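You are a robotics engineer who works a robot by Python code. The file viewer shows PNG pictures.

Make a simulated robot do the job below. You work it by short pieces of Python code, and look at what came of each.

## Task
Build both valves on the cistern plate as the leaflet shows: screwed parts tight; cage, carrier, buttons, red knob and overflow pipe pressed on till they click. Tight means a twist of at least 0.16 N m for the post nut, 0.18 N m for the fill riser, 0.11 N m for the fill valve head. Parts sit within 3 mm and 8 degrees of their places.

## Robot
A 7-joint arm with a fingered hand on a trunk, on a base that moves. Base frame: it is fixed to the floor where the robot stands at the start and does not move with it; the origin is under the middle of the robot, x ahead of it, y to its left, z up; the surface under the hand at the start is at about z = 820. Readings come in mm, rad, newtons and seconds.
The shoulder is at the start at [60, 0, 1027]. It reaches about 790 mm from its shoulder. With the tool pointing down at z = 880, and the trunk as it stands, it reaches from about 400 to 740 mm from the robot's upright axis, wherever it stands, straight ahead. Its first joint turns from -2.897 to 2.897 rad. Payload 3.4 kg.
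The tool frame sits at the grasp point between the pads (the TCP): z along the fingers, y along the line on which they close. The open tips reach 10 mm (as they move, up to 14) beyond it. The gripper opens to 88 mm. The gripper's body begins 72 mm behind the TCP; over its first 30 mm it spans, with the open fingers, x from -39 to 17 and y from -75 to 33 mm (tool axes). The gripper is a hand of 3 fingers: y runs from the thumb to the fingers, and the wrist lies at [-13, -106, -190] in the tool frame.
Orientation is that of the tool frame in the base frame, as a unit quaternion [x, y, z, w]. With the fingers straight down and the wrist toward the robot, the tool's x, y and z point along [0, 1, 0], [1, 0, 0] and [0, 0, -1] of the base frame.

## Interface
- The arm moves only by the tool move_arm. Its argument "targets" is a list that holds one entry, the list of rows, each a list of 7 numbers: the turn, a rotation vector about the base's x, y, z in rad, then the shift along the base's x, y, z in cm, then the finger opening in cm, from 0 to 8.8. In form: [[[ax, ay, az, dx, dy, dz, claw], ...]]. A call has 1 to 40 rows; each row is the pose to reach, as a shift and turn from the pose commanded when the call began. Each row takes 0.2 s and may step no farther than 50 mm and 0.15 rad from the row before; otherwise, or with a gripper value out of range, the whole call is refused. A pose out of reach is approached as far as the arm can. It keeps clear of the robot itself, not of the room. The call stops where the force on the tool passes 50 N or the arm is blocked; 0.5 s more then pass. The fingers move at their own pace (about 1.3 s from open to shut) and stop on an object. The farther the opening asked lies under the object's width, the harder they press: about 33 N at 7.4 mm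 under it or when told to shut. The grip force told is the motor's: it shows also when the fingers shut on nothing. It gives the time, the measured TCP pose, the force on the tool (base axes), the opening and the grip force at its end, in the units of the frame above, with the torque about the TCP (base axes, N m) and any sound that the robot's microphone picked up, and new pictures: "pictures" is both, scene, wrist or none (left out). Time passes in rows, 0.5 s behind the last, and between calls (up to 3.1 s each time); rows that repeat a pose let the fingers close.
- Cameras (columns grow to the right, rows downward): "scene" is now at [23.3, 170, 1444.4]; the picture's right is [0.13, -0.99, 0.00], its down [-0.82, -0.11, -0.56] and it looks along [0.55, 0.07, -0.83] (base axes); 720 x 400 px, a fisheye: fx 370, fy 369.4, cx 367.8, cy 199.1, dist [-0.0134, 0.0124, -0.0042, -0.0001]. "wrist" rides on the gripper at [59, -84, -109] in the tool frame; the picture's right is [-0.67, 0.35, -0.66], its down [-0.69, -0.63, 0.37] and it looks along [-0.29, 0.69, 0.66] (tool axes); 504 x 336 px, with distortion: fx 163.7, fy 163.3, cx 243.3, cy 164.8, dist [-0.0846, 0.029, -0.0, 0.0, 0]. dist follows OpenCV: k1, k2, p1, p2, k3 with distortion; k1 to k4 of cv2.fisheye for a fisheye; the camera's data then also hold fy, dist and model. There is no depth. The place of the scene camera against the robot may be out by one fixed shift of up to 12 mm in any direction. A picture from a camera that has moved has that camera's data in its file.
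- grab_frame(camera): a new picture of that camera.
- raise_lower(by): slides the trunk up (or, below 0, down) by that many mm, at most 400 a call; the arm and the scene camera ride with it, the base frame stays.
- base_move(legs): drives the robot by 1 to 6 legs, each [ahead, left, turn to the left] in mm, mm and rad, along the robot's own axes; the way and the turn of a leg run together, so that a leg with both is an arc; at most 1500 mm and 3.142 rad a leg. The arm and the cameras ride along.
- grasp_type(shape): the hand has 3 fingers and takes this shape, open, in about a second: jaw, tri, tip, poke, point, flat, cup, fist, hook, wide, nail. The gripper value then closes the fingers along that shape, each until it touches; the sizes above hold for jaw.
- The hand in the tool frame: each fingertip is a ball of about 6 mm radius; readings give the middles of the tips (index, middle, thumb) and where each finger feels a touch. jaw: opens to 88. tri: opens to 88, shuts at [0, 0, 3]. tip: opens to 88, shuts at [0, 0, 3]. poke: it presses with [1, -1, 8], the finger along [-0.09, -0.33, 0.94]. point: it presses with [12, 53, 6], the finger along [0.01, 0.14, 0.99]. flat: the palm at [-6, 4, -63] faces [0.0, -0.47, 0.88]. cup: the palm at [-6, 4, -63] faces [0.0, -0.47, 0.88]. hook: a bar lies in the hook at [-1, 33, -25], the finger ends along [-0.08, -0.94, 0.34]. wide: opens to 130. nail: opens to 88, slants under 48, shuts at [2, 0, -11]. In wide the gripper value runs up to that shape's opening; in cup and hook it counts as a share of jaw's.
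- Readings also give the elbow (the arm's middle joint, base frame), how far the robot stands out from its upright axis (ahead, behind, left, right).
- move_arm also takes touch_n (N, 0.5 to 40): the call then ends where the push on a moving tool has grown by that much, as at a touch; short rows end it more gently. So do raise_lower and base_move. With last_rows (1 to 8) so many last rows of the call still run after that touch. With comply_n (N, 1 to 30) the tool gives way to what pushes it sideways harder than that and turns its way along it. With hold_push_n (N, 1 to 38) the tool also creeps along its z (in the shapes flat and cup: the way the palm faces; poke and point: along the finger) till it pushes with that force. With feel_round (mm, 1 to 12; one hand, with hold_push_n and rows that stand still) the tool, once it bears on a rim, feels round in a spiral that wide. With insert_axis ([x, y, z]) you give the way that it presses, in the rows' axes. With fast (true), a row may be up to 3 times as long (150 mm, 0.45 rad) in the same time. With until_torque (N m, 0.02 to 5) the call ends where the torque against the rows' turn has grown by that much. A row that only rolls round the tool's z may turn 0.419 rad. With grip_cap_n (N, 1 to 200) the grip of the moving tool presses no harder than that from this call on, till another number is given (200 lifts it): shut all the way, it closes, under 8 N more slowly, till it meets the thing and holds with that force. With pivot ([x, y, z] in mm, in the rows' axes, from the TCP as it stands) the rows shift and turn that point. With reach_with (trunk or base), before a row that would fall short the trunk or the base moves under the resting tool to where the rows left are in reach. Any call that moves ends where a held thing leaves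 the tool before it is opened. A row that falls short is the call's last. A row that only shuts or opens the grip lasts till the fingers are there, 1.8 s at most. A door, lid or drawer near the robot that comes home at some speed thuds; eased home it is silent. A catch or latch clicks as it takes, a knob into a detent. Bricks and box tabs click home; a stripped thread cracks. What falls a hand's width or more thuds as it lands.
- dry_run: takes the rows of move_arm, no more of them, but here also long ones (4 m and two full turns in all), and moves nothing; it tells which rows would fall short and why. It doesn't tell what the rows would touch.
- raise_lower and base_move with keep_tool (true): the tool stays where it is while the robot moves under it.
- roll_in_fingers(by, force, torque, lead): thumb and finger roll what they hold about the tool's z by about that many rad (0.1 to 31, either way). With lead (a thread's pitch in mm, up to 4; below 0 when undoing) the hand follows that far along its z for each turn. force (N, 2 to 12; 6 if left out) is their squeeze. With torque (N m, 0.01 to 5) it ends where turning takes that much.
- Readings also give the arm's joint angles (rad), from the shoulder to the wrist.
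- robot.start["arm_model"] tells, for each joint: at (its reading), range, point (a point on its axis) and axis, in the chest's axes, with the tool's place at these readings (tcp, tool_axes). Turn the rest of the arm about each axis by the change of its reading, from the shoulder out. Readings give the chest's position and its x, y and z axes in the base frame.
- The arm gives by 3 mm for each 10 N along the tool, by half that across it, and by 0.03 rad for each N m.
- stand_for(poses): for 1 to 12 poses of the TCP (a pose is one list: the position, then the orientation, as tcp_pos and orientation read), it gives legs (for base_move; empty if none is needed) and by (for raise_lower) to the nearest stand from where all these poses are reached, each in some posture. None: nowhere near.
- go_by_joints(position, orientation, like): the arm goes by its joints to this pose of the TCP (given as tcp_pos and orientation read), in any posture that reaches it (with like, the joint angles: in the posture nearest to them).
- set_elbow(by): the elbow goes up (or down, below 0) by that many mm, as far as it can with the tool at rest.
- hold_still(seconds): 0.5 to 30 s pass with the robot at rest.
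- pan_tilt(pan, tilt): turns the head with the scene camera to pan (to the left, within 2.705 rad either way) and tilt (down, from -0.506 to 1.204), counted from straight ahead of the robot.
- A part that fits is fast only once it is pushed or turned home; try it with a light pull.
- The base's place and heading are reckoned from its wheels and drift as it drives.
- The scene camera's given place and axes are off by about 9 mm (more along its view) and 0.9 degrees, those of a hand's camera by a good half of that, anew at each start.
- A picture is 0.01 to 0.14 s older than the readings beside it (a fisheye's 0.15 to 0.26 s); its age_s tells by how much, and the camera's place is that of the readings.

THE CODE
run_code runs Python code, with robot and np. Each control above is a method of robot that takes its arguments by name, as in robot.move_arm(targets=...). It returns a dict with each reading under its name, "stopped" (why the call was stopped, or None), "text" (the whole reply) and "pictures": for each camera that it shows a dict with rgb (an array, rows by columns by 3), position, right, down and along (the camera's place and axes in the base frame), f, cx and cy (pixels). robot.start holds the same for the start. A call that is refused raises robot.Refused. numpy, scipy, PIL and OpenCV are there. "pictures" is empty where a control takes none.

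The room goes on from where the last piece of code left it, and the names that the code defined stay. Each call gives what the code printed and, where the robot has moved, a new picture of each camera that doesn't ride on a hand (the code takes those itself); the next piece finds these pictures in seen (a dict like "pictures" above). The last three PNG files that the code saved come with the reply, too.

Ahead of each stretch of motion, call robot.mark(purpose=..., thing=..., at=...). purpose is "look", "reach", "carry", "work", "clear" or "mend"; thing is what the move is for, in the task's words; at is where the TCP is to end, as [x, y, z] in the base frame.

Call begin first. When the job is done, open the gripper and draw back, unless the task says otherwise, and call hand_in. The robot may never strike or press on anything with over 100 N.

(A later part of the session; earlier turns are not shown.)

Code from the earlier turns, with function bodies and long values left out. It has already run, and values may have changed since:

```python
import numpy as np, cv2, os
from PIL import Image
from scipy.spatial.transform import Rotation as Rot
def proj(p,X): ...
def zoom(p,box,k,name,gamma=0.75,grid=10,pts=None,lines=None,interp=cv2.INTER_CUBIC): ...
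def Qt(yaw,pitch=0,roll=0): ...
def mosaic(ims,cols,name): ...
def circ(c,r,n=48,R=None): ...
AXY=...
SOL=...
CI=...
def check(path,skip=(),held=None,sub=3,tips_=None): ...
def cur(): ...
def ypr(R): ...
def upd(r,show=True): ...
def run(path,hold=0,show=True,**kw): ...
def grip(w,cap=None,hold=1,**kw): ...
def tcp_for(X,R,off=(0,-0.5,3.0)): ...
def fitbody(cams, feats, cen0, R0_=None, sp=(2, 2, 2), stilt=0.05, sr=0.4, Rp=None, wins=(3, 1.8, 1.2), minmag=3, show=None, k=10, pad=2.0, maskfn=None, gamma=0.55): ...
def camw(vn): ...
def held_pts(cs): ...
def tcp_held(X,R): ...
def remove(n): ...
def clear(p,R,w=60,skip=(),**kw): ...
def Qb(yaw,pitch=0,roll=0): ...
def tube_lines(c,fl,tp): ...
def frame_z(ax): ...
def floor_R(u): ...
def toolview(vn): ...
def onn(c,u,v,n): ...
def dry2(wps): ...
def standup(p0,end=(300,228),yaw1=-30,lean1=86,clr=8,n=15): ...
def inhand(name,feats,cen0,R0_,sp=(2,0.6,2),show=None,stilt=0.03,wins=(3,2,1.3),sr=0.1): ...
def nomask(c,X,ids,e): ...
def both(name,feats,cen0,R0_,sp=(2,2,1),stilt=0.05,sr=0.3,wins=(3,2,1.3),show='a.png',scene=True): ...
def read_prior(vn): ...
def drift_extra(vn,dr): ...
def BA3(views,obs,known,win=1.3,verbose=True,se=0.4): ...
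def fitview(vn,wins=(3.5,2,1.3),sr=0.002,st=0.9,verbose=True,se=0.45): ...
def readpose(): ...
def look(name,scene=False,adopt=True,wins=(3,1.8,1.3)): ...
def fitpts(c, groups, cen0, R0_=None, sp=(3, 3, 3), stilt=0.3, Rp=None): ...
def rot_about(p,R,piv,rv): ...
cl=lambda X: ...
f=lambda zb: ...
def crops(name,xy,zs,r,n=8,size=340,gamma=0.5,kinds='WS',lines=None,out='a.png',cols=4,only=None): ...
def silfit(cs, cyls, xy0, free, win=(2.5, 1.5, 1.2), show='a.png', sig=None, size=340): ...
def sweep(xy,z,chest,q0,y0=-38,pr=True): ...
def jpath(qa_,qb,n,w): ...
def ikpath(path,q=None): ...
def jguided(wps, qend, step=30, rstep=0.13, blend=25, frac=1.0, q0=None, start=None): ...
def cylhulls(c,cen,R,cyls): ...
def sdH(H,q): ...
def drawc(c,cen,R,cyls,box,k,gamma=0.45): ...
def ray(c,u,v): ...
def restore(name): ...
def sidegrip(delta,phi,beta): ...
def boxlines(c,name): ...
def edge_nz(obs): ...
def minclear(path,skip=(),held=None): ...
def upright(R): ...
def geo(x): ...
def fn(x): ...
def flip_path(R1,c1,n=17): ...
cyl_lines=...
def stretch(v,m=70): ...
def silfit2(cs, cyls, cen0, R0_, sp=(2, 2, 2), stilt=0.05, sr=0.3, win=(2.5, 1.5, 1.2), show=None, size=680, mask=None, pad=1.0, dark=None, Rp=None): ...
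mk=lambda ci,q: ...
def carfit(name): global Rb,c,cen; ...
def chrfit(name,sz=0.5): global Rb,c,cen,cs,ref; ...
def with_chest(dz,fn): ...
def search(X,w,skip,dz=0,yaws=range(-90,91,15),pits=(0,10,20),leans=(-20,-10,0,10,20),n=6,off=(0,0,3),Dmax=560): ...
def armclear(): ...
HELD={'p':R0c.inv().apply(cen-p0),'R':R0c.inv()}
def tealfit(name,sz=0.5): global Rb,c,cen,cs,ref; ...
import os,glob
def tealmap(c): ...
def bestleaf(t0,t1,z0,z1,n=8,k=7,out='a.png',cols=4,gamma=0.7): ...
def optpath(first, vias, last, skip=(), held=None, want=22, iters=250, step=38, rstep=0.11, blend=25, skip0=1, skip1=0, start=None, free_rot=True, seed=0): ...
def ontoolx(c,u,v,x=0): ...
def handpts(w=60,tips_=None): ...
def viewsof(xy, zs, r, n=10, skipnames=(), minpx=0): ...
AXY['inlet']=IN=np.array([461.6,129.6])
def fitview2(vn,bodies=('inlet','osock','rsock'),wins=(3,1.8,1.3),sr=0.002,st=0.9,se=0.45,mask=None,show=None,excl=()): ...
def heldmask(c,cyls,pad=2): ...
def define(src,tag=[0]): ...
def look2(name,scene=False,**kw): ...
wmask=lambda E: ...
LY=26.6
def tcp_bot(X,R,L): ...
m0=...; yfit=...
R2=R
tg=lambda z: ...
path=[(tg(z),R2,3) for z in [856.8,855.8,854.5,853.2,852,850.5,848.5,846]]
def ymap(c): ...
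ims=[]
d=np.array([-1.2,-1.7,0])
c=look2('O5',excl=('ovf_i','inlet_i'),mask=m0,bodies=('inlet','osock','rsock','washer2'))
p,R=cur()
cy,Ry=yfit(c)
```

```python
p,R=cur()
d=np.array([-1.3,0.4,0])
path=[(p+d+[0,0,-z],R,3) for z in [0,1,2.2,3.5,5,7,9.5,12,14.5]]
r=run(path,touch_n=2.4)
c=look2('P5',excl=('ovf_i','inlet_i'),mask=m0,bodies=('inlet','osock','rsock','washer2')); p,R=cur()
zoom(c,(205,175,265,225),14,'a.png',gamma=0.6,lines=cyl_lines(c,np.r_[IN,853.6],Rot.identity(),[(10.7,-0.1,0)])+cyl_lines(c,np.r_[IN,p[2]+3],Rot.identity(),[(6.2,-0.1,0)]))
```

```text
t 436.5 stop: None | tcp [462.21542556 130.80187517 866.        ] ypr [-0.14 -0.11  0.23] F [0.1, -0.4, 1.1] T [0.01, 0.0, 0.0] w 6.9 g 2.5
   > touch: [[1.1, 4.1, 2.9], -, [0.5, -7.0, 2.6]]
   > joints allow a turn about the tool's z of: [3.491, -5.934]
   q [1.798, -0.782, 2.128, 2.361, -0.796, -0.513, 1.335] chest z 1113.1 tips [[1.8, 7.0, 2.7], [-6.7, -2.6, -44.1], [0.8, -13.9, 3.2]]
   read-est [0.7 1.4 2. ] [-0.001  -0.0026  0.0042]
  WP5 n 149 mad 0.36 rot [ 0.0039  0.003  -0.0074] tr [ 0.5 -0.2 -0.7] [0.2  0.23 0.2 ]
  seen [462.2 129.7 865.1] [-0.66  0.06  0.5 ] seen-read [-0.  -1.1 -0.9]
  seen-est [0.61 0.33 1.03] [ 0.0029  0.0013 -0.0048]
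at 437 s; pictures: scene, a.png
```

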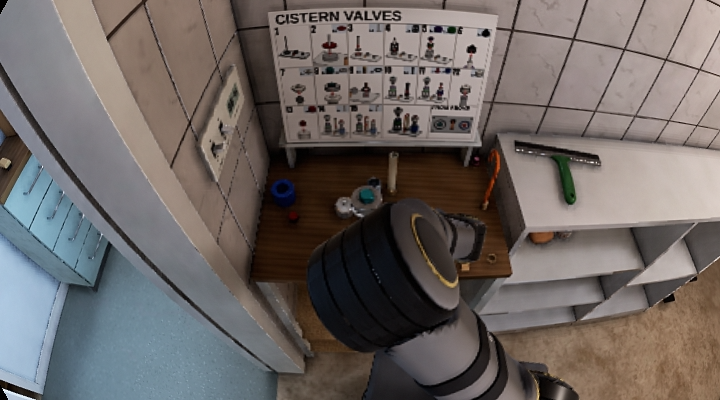

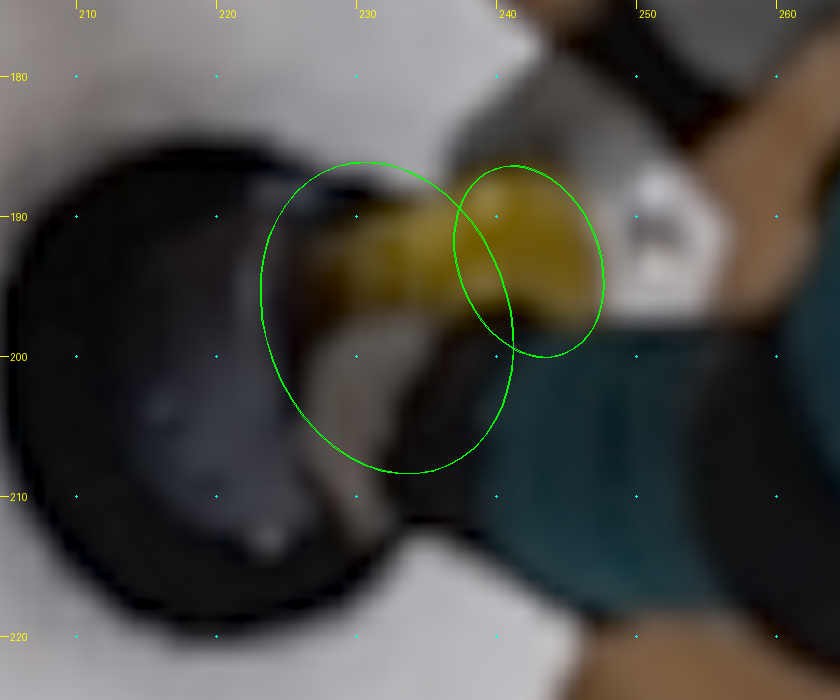

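```python
vr=viewsof(AXY['riser'],(821,941),17,14,('riser','ftube')); print(vr)
crops('xx',AXY['riser'],(818,945),19,n=8,size=460,cols=3,gamma=0.6,out='a.png',only=vr[:6])
cams=[camw(v) for v in vr[:6]]
RF=[('rim',0,10.6,'all'),('side',-100,-3,12.9),('side',-119,-110,16.8),('rim',-121,16.8,'near')]
cr,Rr=fitbody(cams,RF,[529.6,262.1,941.2],sp=(1.5,1.5,1),stilt=0.002,sr=0.6,show='b.png',k=3)
res=search(np.r_[AXY['riser'],935],40,('riser',),yaws=range(-90,91,15),pits=(0,),leans=(0,),n=13)
res=search(np.r_[IN,950],40,('riser',),yaws=range(-90,91,15),pits=(0,),leans=(0,),n=13)
```

```text
['WT2', 'WX2', 'WR2', 'WP2', 'WO2', 'WW2', 'WN2', 'WA3', 'WE3', 'WV2', 'WB', 'WR4', 'WU4', 'WT4']
  fit n [138, 141, 127, 116, 116, 126] mad 0.35 cen [529.99 261.8  940.91] [0.06 0.04 0.07] tilt deg(x,y) [ 0.4 -0.3] [0.  0.1] dr [0.44 1.52 1.75 1.38]
   (51.3, 75, 0, 0, [('chrome2', 51.3), ('carrier2', 52.8), ('ovf', 60.9)], 466)
   (47.8, 90, 0, 0, [('carrier2', 47.8), ('chrome2', 49.8), ('ovf', 53.8)], 494)
   (33.2, 60, 0, 0, [('chrome2', 33.2), ('teal2', 39.4), ('carrier2', 41.7)], 441)
   (29.7, -90, 0, 0, [('chrome2', 29.7), ('leaf2', 29.9), ('carrier2', 32.7)], 535)
   (28.0, -75, 0, 0, [('chrome2', 28.0), ('carrier2', 33.0), ('teal2', 37.5)], 508)
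   (24.8, -60, 0, 0, [('chrome2', 24.8), ('teal2', 30.8), ('carrier2', 32.3)], 480)
   (22.8, -45, 0, 0, [('chrome2', 22.8), ('teal2', 23.2), ('carrier2', 32.1)], 453)
   (20.1, 0, 0, 0, [('teal2', 20.1), ('chrome2', 24.5), ('carrier2', 33.0)], 399)
   (18.9, 45, 0, 0, [('teal2', 18.9), ('chrome2', 19.4), ('carrier2', 31.4)], 419)
   (17.4, -30, 0, 0, [('teal2', 17.4), ('chrome2', 23.9), ('carrier2', 29.4)], 429)
   (15.6, -15, 0, 0, [('teal2', 15.6), ('chrome2', 23.9), ('carrier2', 27.8)], 411)
   (11.6, 15, 0, 0, [('teal2', 11.6), ('chrome2', 17.7), ('carrier2', 24.5)], 397)
   (9.1, 30, 0, 0, [('teal2', 9.1), ('chrome2', 17.7), ('carrier2', 21.0)], 404)
   (81.3, 0, 0, 0, [('chrome2', 81.3), ('carrier2', 84.4), ('teal2', 89.9)], 280)
   (79.7, 15, 0, 0, [('carrier2', 79.7), ('chrome2', 80.7), ('inlet', 91.9)], 285)
   (75.2, 30, 0, 0, [('carrier2', 75.2), ('chrome2', 77.0), ('nut2', 88.6)], 299)
   (70.2, 45, 0, 0, [('carrier2', 70.2), ('chrome2', 72.8), ('nut2', 81.8)], 321)
   (66.0, 60, 0, 0, [('carrier2', 66.0), ('chrome2', 69.2), ('nut2', 76.5)], 346)
   (64.1, 90, 0, 0, [('carrier2', 64.1), ('chrome2', 67.9), ('nut2', 74.4)], 402)
   (63.6, 75, 0, 0, [('carrier2', 63.6), ('chrome2', 67.3), ('nut2', 73.9)], 374)
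   (58.3, -15, 0, 0, [('chrome2', 58.3), ('teal2', 64.4), ('carrier2', 66.0)], 284)
   (45.3, -90, 0, 0, [('chrome2', 45.3), ('teal2', 46.4), ('carrier2', 56.1)], 400)
   (39.8, -30, 0, 0, [('chrome2', 39.8), ('teal2', 41.1), ('carrier2', 50.5)], 298)
   (36.9, -75, 0, 0, [('teal2', 36.9), ('chrome2', 37.1), ('carrier2', 48.5)], 372)
   (26.3, -45, 0, 0, [('teal2', 26.3), ('chrome2', 32.7), ('carrier2', 38.9)], 319)
   (25.1, -60, 0, 0, [('teal2', 25.1), ('chrome2', 32.7), ('carrier2', 37.3)], 345)
at 437 s; pictures: a.png, b.png
```

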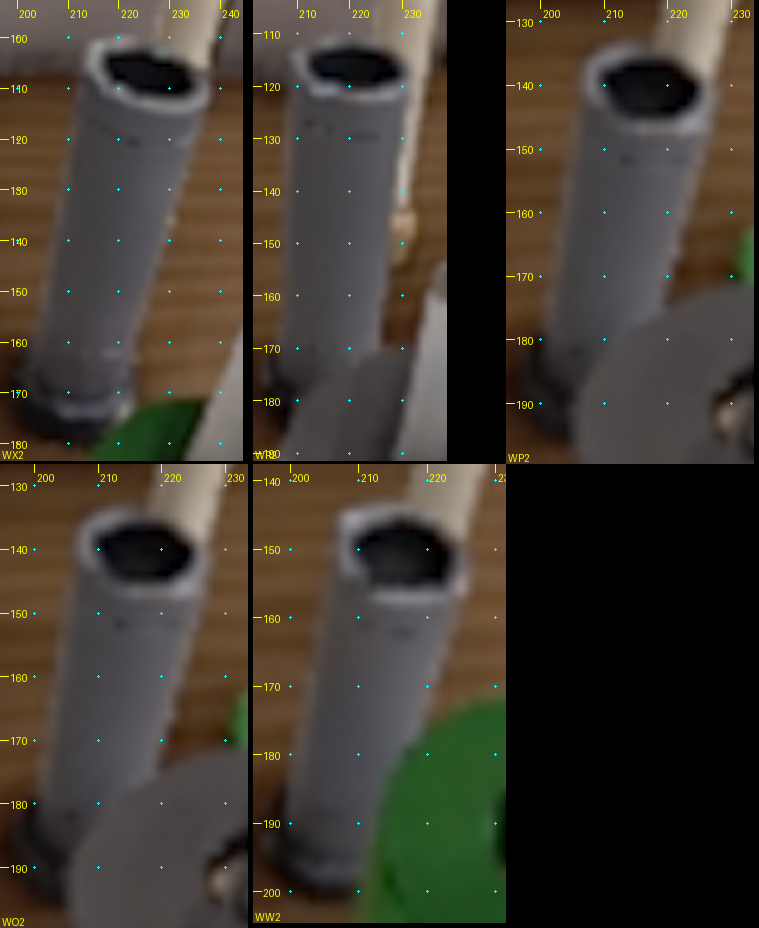

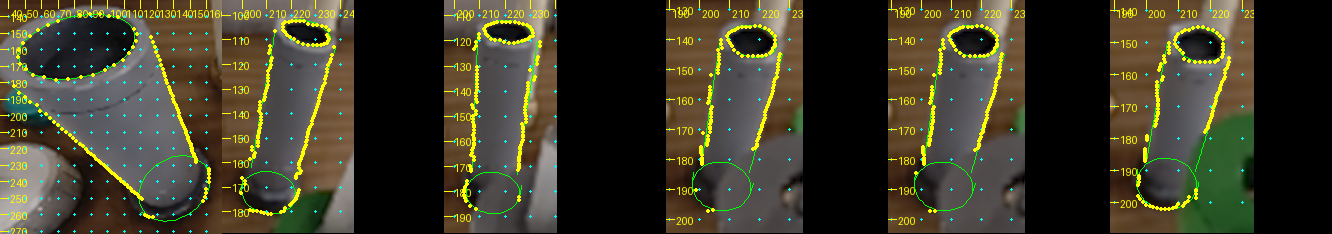

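```python
cams=[camw(v) for v in ['WT2','WM5','WX4','WE3','WO5']]
RF=[('rim',0,10.9,'all'),('side',-100,-3,14.2),('side',-119,-112,18.2),('rim',-121,18.2,'near')]
cr,Rr=fitbody(cams,RF,[529.8,262.0,941.0],sp=(1.5,1.5,1),stilt=0.0005,sr=0.6,show='b.png',k=4)
ims=[]
for vn in ['WT2','WM5','WC5','WX4','WJ5','WH5']:
    c=camw(vn); X=np.vstack([circ([*cr[:2],z],24,16) for z in (818,850)]); uv=proj(c,X); lo=uv.min(0); hi=uv.max(0)
    ims.append(zoom(c,(*lo,*hi),460/(hi-lo).max(),None,gamma=0.5,lines=cyl_lines(c,np.r_[cr[:2],820],Rot.identity(),[(18.2,0,10)])))
mosaic(ims,3,'a.png')
```

```text
fit n [144, 133, 77, 152, 133] mad 0.24 cen [529.79 261.73 941.17] [0.05 0.05 0.06] tilt deg(x,y) [ 0.  -0.4] [0. 0.] dr [0.02 0.38 1.   0.93]
at 437 s; pictures: b.png, a.png
```

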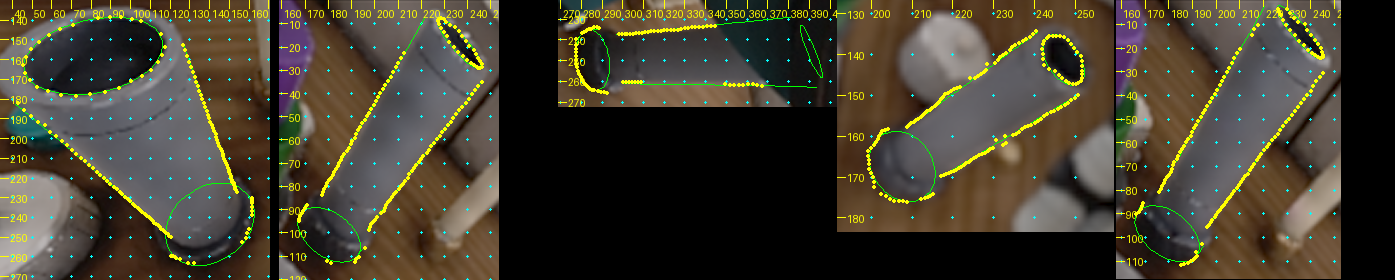

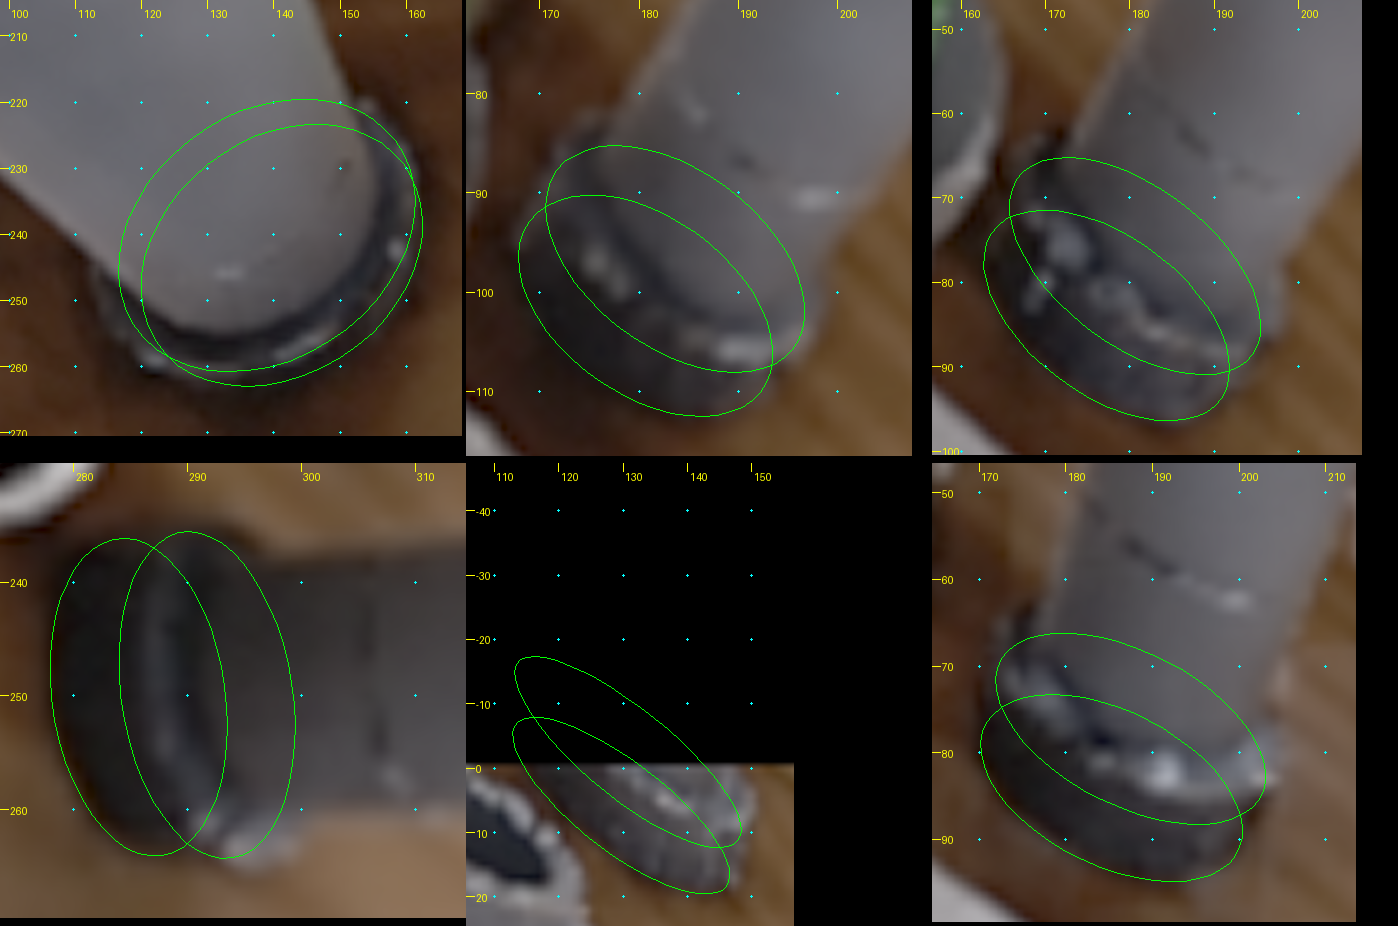

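```python
AXY['riser']=np.array([529.8,261.8]); SOL['riser']=[(14.4,820,941.3),(18.8,820,834.5)]; CI['riser_i']=['riser',941.2,10.85]
p,R=cur()
robot.mark(purpose='clear',thing='yellow filter',at=list(p+[0,0,30]))
r=run([(p+[0,0,-1.8],R,3),(p+[0,0,-1.8],R,22),(p+[0,0,-1],R,24),(p+[0,0,10],R,28),(p+[2,0,30],R,34)])
c=look2('Q5',excl=('ovf_i','inlet_i'),bodies=('inlet','osock','rsock','washer2'))
zoom(c,(185,170,265,235),12,'a.png',gamma=0.6,lines=cyl_lines(c,np.r_[IN,853.6],Rot.identity(),[(10.7,-0.1,0),(6.2,4.3,4.4)]))
cy,Ry=fitbody([c],[('rim',0,6.2,'all')],np.r_[IN,858],sp=(0.4,0.4,4),stilt=0.01,sr=0.2,k=10,pad=0.5)
```

```text
t 439.4 stop: None | tcp [465.41542556 129.70187517 894.4       ] ypr [-0.14 -0.11  0.23] F [-0.2, -0.2, -0.1] T [0.0, 0.01, 0.01] w 29.5 g 0.0
   > joints allow a turn about the tool's z of: [3.491, -6.109]
   q [1.78, -0.628, 2.077, 2.372, -0.944, -0.412, 1.374] chest z 1113.0 tips [[-0.1, 21.9, 3.1], [-6.2, -3.4, -40.4], [0.5, -23.6, 3.1]]
   read-est [ 1.2 -0.  -0.7] [-0.004  -0.0039  0.0091]
  WQ5 n 200 mad 0.35 rot [ 0.0008  0.0003 -0.0027] tr [-0.  -0.5 -0.2] [0.23 0.26 0.21]
  seen [464.6 128.9 893.9] [-0.42 -0.1   0.28] seen-read [-0.8 -0.8 -0.5]
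  seen-est [ 0.45 -0.83 -1.14] [-0.0032 -0.0036  0.0043]
  fit n [13] mad 0.21 cen [461.35 129.01 855.89] [0.49 0.26 0.87] tilt deg(x,y) [-0. -0.] [0.6 0.6] dr [0.25]
at 439 s; pictures: scene, a.png
```

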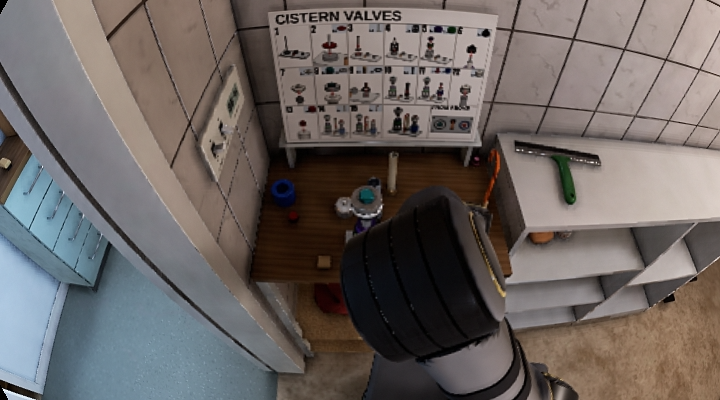

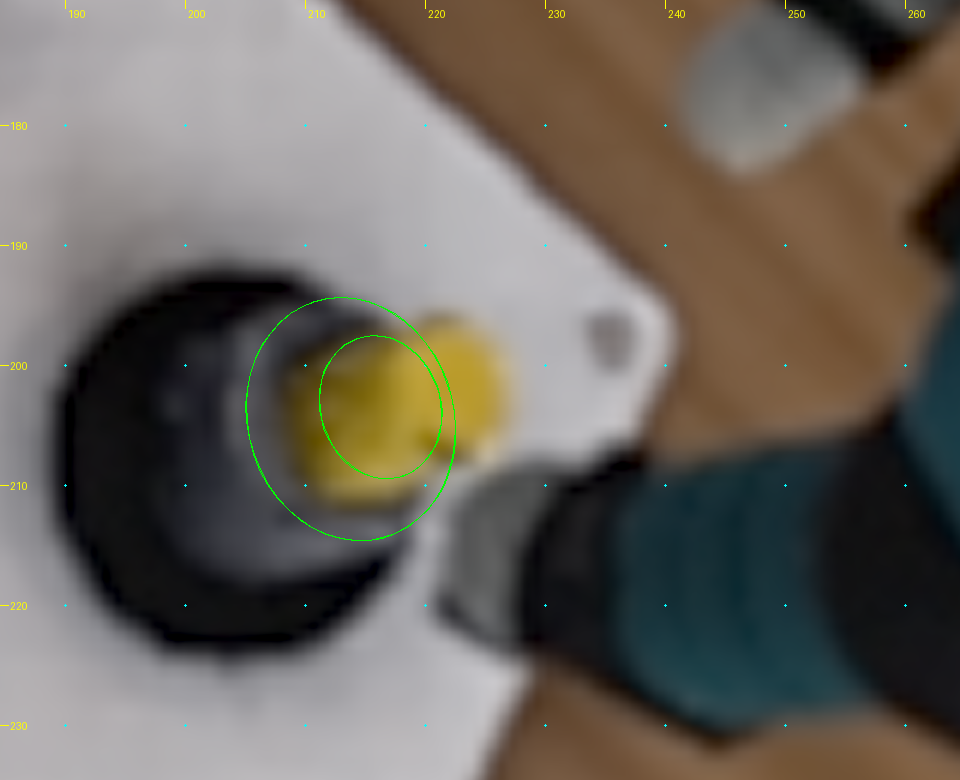

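```python
cy,Ry=fitbody([c],[('rim',0,6.2,'far'),('side',-11,-2,6.2)],np.r_[IN,866.5],sp=(0.4,0.4,4),stilt=0.02,sr=0.2,k=10,pad=0.5,show='b.png')
cP=camw('WP5'); cy2,_=fitbody([cP],[('rim',0,6.2,'far'),('side',-11,-2,6.2)],np.r_[IN,868],sp=(0.4,0.4,4),stilt=0.02,sr=0.2,k=10,pad=0.5)
bestleaf(55,185,1040,1125,n=4,k=5,cols=2,out='c.png')
ims=[]
for vn in ['WC3','WE3','WI4']:
    cc=camw(vn); uv=proj(cc,circ([*IN,853.7],12,16)); lo=uv.min(0); hi=uv.max(0)
    ims.append(zoom(np.clip(np.asarray(cc['rgb'],float)*5,0,255),(*lo,*hi),460/(hi-lo).max(),None,gamma=0.5,lines=cyl_lines(cc,np.r_[IN,853.7],Rot.identity(),[(6.9,-14,0)])))
mosaic(ims,3,'a.png')
```

```text
fit n [16] mad 0.12 cen [461.51 129.39 867.46] [0.39 0.22 0.68] tilt deg(x,y) [0.4 1. ] [1.3 1.2] dr [-0.01  0.1 ]
  fit n [8] mad 0.14 cen [461.51 129.27 868.09] [0.4  0.27 0.56] tilt deg(x,y) [-0.2 -0.2] [1.1 1.1] dr [-0.1   0.02]
[(6621.289599629061, 'WJ'), (5947.802227645647, 'WE3'), (3860.8803316541016, 'WB'), (3673.5395226484106, 'WC')]
at 439 s; pictures: b.png, c.png, a.png
```

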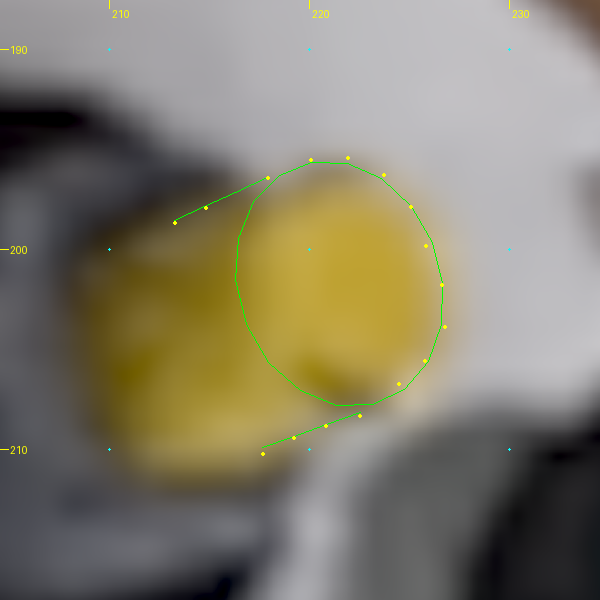

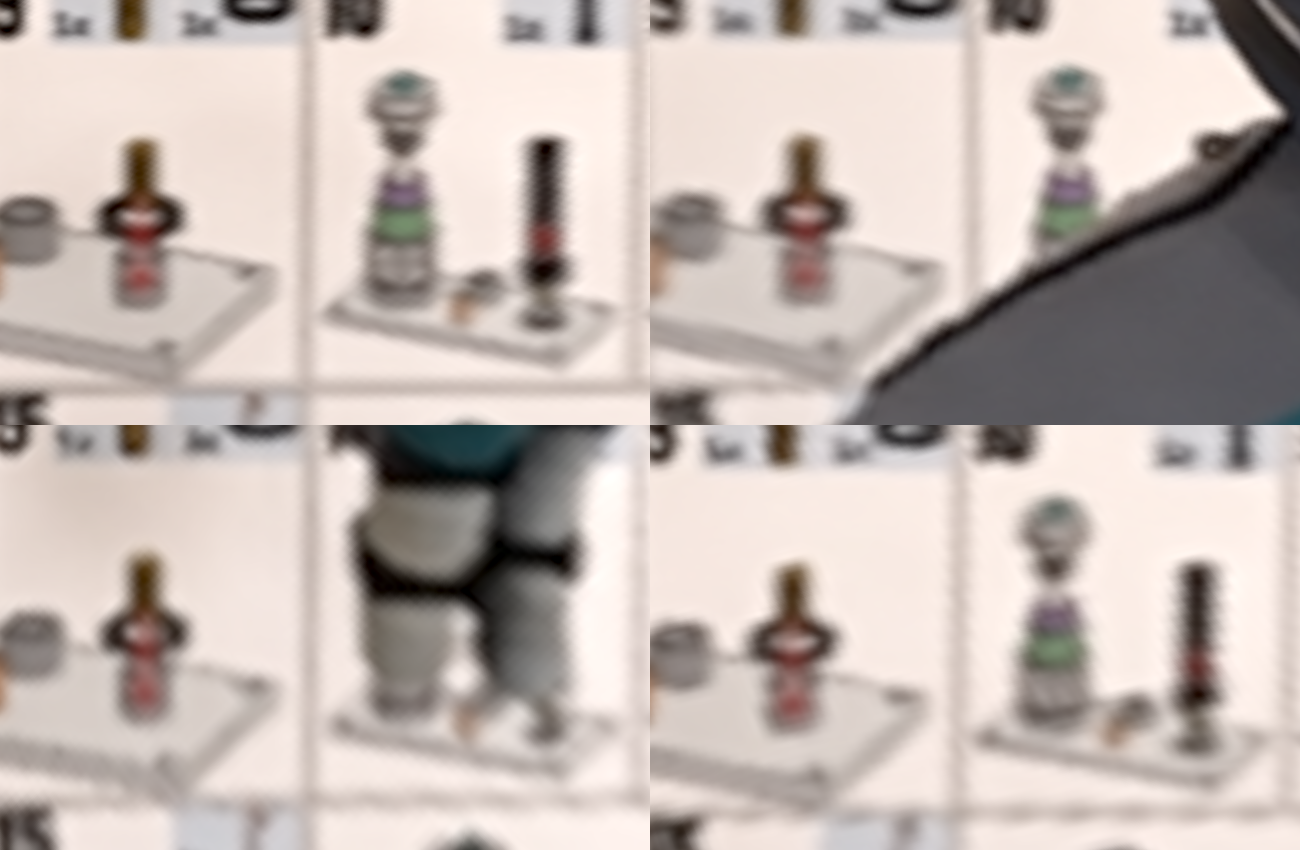

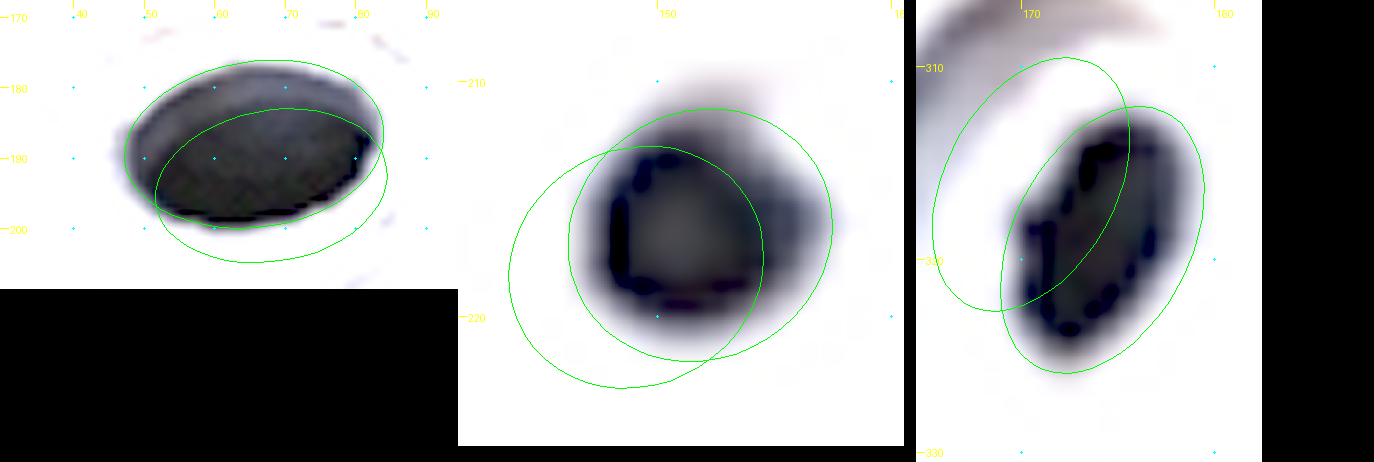

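```python
AXY['yellow2']=IN.copy(); SOL['yellow2']=[(6.2,840,867.6)]
Rr_=Qt(55,0,0); Xr=np.r_[AXY['riser'],941.2]
pre=tcp_for(Xr+[0,0,18],Rr_,(-0.2,-0.6,3))
p,R=cur()
path=optpath([(p+[3,2,15],Qt(3,0,0),36)],[([500,200,965],(35,0,0),44)],[(pre+[-3,-6,4],Rr_,48),(pre,Rr_,48)],want=20,step=36,skip0=0,skip1=2,free_rot=False,iters=120)
cl_,ok=check(path); print([clear(*a,top=1)[0][0] for a in path])
if ok and cl_>10:
    robot.mark(purpose='reach',thing='fill riser',at=list(pre-[0,0,26]))
    r=run(path); print(armclear())
    c=look2('R5',excl=('ovf_i','inlet_i','riser_i'),bodies=('inlet','osock','rsock','washer2'),show='a.png'); p,R=cur()
    RF=[('rim',0,10.85,'all'),('rim',0,14.1,'far'),('side',-100,-3,14.4),('rim',-121,18.8,'near')]
    cr,Rr=fitbody([c],RF,Xr,sp=(1.5,1.5,0.3),stilt=0.003,sr=0.3,show='b.png',k=6)
```

```text
vias [[517.0, 238.0, 978.0, 30.0, 0.0, 0.0]] min clear 20.0 len 329
rows 11 D 283 435 [('riser', (17.6, 10)), ('yellow2', (24.8, 0)), ('inlet', (36.6, 0)), ('carrier2', (39.1, 5)), ('chrome2', (41.0, 5))] | every row is in reach
[('yellow2', 32.0), ('yellow2', 48.5), ('riser', 49.0), ('riser', 28.3), ('riser', 20.3), ('riser', 26.7), ('riser', 24.8), ('riser', 22.0), ('riser', 19.7), ('riser', 18.7), ('riser', 17.6)]
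t 442.0 stop: None | tcp [529.61542556 263.80187517 962.9       ] ypr [55.34  0.02  0.11] F [-0.2, 0.0, 0.3] T [0.01, -0.01, -0.03] w 48.4 g 0.0
   > joints allow a turn about the tool's z of: [1.047, -1.396]
   q [2.063, -0.782, 2.206, 1.681, -1.672, -0.997, 1.456] chest z 1112.9 tips [[-0.2, 30.3, 3.7], [-6.2, -3.4, -40.4], [0.0, -29.9, 3.4]]
   read-est [-0.2  1.4  0.7] [0.0004 0.002  0.006 ]
(array([ 218. ,  161.3, 1283.9]), [('chrome2', np.float64(125.7)), ('teal2', np.float64(126.5))])
  WR5 n 179 mad 0.22 rot [-0.0012  0.0013 -0.0042] tr [-0.1 -1.2 -0.1] [0.37 0.28 0.23]
  seen [528.6 262.3 962.8] [55.04  0.09  0.14] seen-read [-1.  -1.6 -0.1]
  seen-est [-1.21 -0.18  0.65] [-0.0006  0.0028  0.0008]
  fit n [142] mad 0.18 cen [529.58 262.56 941.26] [0.24 0.18 0.3 ] tilt deg(x,y) [ 0.1 -0. ] [0.1 0.1] dr [ 0.31 -2.7   0.36 -0.37]
at 442 s; pictures: scene, a.png, b.png
```

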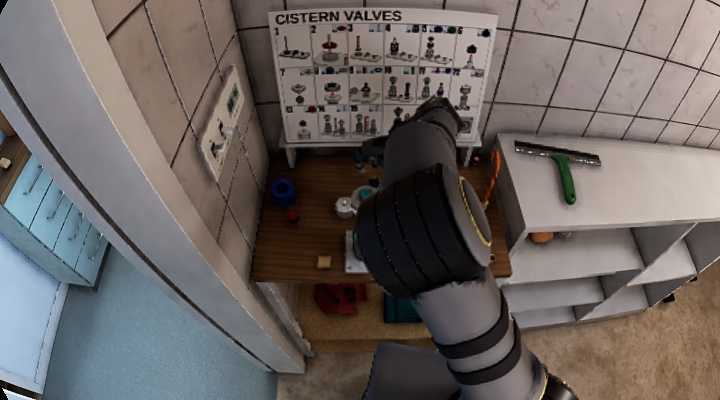

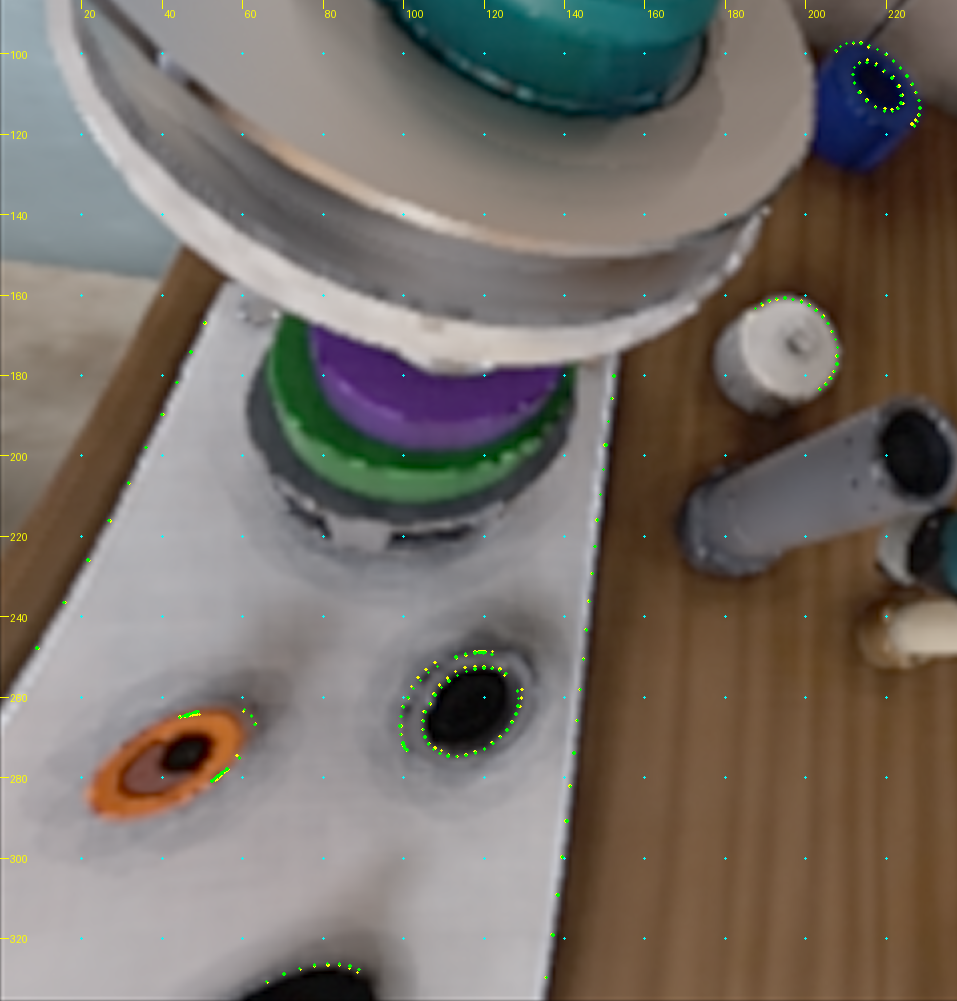

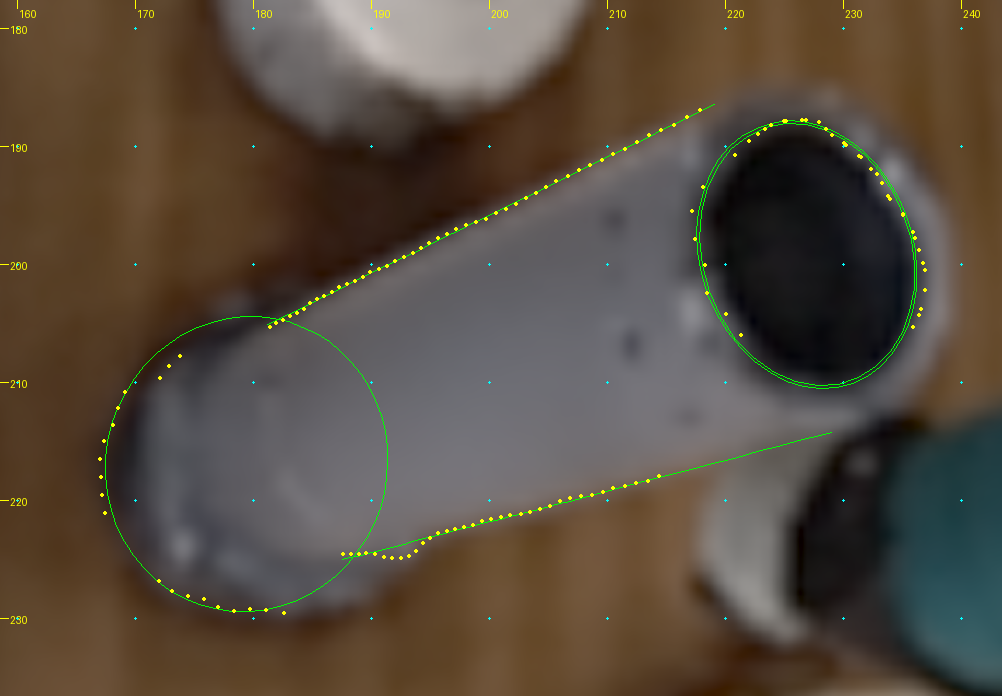

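```python
RF=[('rim',0,11.0,'all'),('side',-100,-3,14.7),('rim',-121,18.6,'near')]
Xr=np.array([529.6,262.4,941.2]); G=tcp_for(Xr-[0,0,8],Rr_,(-0.2,-0.8,3))+[-0.4,0,0]
path=[(G+[0,0,19],Rr_,46),(G+[0,0,10],Rr_,44),(G+[0,0,3],Rr_,42),(G,Rr_,42)]
print(check(path,skip=('riser',)))
r=run(path,hold=1)
c=look2('S5',excl=('ovf_i','inlet_i','riser_i'),bodies=('osock','washer2')); p,R=cur()
cr,Rr=fitbody([c],RF,Xr,sp=(1.5,1.5,0.3),stilt=0.003,sr=0.3,show='b.png',k=6)
print('pinch point in tool',R.inv().apply(cr-[0,0,8]-p).round(2))
```

```text
rows 4 D 433 434 [('chrome2', (25.4, 3)), ('teal2', (30.1, 3)), ('carrier2', (35.0, 3)), ('nut2', (55.7, 3)), ('ovf', (59.7, 3))] | every row is in reach
(25.4, True)
t 443.2 stop: None | tcp [530.41542556 264.30187517 935.5       ] ypr [55.21 -0.07  0.25] F [-0.4, 0.1, 0.2] T [0.0, 0.02, -0.01] w 42.1 g 0.0
   > joints allow a turn about the tool's z of: [1.047, -1.396]
   q [2.072, -0.859, 2.213, 1.682, -1.581, -0.998, 1.395] chest z 1113.1 tips [[-0.5, 26.9, 4.7], [-7.1, -3.0, -40.0], [0.0, -26.8, 2.3]]
   read-est [ 1.1  1.1 -0.7] [0.0027 0.0035 0.0036]
  WS5 n 140 mad 0.26 rot [-0.0032  0.0016 -0.0026] tr [ 0.4 -1.8  1.2] [0.33 0.27 0.25]
  seen [530.4 262.3 936.8] [55.05  0.09  0.25] seen-read [-0.  -2.   1.3]
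  seen-est [ 1.06 -0.87  0.56] [0.0002 0.0045 0.0009]
  fit n [113] mad 0.12 cen [530.13 262.43 941.32] [0.28 0.2  0.31] tilt deg(x,y) [ 0.1 -0. ] [0.1 0.1] dr [0.1  0.1  0.07]
pinch point in tool [ 0.25 -0.01  3.45]
at 443 s; pictures: scene, b.png
```

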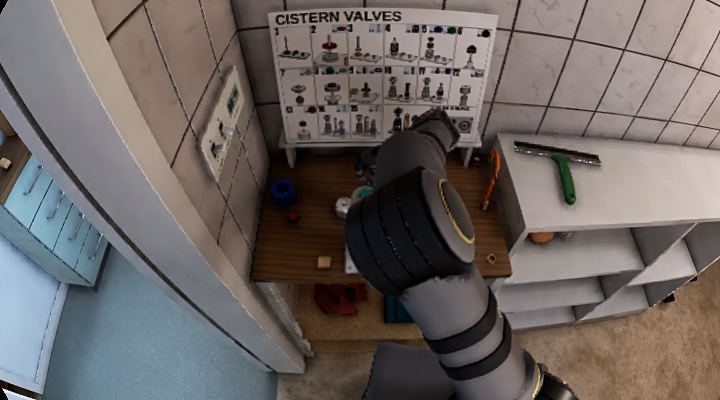

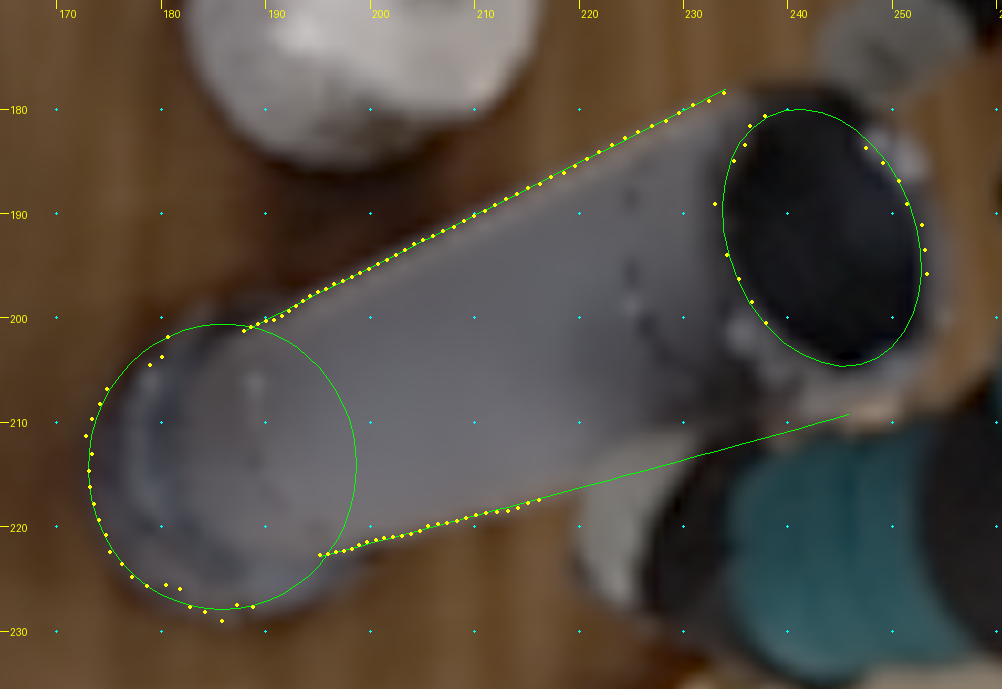

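```python
p,R=cur()
r=grip(19,cap=4,hold=2)
if r.get('touch') and r['touch'][0] is not None and r['touch'][2] is not None:
    robot.mark(purpose='carry',thing='fill riser',at=list(p+[0,0,20]))
    r=run([(p+[0,0,z],R,19) for z in (3,8,14,20)],hold=1)
c=look2('T5',excl=('ovf_i','inlet_i','riser_i'),bodies=('osock','washer2')); p,R=cur()
LR=121.2; RF=[('rim',0,11.1,'all'),('side',-100,-3,14.8),('rim',-LR,18.65,'near')]
cr,Rr=fitbody([c],RF,p+R.apply([0,-0.4,-4.6]),sp=(0.6,0.5,0.4),stilt=0.03,sr=0.08,show='b.png',k=6,Rp=R)
print('in tool',R.inv().apply(cr-p).round(2),(R.inv()*Rr).apply([0,0,1]).round(3))
```

```text
t 444.9 stop: None | tcp [530.41542556 264.30187517 935.7       ] ypr [55.21 -0.07  0.25] F [-0.1, -0.2, -0.2] T [0.02, 0.0, -0.02] w 24.8 g 3.7
   > mean force: [0.01, -0.17, 0.23]
   > touch: [[-0.1, 14.2, 3.8], -, [0.8, -14.7, 2.5]]
   > joints allow a turn about the tool's z of: [1.047, -1.396]
   q [2.072, -0.857, 2.213, 1.682, -1.581, -0.998, 1.395] chest z 1113.1 tips [[0.3, 18.0, 2.7], [-6.6, -3.2, -44.9], [-0.4, -19.6, 2.3]]
   read-est [ 0.   2.  -1.1] [ 0.0025 -0.001   0.0027]
t 446.2 stop: None | tcp [531.21542556 263.20187517 956.3       ] ypr [55.21 -0.09  0.13] F [-0.2, -1.5, 0.5] T [0.02, 0.01, 0.01] w 24.7 g 4.2
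   > touch: [[0.1, 14.3, 3.9], -, [0.9, -15.5, 3.3]]
   > joints allow a turn about the tool's z of: [1.047, -1.396]
   q [2.047, -0.826, 2.175, 1.677, -1.623, -1.019, 1.44] chest z 1113.1 tips [[0.3, 18.0, 2.7], [-7.0, -2.6, -46.2], [-0.4, -19.6, 2.3]]
   read-est [ 0.8  0.9 -0.5] [ 0.0021 -0.003   0.0027]
  WT5 n 149 mad 0.2 rot [-0.      0.0017 -0.0027] tr [ 0.1 -0.9  0.1] [0.36 0.29 0.25]
  seen [530.2 262.5 956.4] [55.04 -0.05  0.21] seen-read [-1.  -0.7  0.1]
  seen-est [-0.15  0.12 -0.33] [ 0.0021 -0.0014 -0.0002]
  fit n [121] mad 0.11 cen [528.64 263.23 961.34] [0.39 0.3  0.46] tilt deg(x,y) [-0.7  1. ] [0.1 0.2] dr [ 0.22 -0.14  0.02]
in tool [ 1.78  0.11 -4.9 ] [ 0.022  0.012 -1.   ]
at 446 s; pictures: scene, b.png
```

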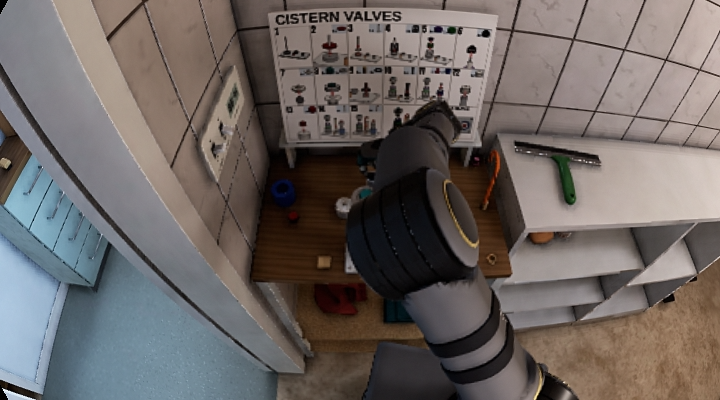

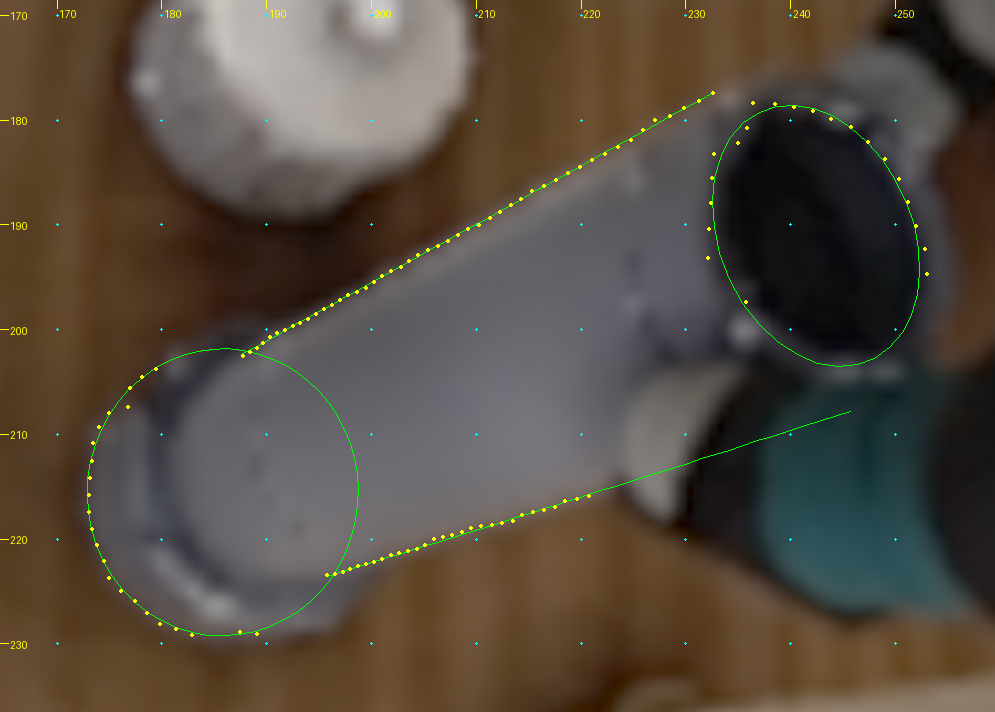

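```python
HELD['p']=R.inv().apply(cr-p); HELD['R']=R.inv()*Rr
r=robot.hold_still(seconds=1.0); upd(r)
c=look2('U5',excl=('ovf_i','inlet_i','riser_i'),bodies=('osock','washer2')); p,R=cur()
cr,Rr=fitbody([c],RF,p+R.apply([0,-0.4,-4.6]),sp=(0.6,0.5,0.4),stilt=0.03,sr=0.08,show='b.png',k=6,Rp=R)
print('in tool',R.inv().apply(cr-p).round(2),(R.inv()*Rr).apply([0,0,1]).round(3))
mosaic([zoom(camw(v),(218,168,262,222),10,None,gamma=0.5) for v in ('WS5','WT5','WU5')],3,'a.png')
```

```text
t 447.2 stop: None | tcp [531.11542556 263.30187517 956.3       ] ypr [55.21 -0.07  0.25] F [0.5, -0.1, -0.2] T [0.02, 0.02, -0.02] w 24.7 g 4.0
   > mean force: [0.16, -0.14, -0.39]
   > touch: [[0.4, 13.9, 4.0], -, [0.8, -15.0, 3.0]]
   q [2.047, -0.826, 2.175, 1.677, -1.623, -1.021, 1.44] chest z 1113.1 tips [[0.3, 18.0, 2.7], [-7.0, -2.6, -46.2], [-0.4, -19.6, 2.3]]
  WU5 n 150 mad 0.3 rot [-0.0005 -0.0006 -0.0035] tr [-0.5 -1.   0.3] [0.36 0.29 0.25]
  seen [529.8 262.3 956.8] [55.01 -0.06  0.15] seen-read [-1.3 -1.   0.5]
  seen-est [-0.4  -0.17  0.38] [-0.0003 -0.0011 -0.0006]
  fit n [120] mad 0.1 cen [528.58 263.3  961.67] [0.38 0.3  0.44] tilt deg(x,y) [-0.6  1.1] [0.1 0.2] dr [ 0.05 -0.12  0.03]
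in tool [ 1.55  0.46 -4.85] [ 0.02   0.015 -1.   ]
at 447 s; pictures: scene, b.png, a.png
```

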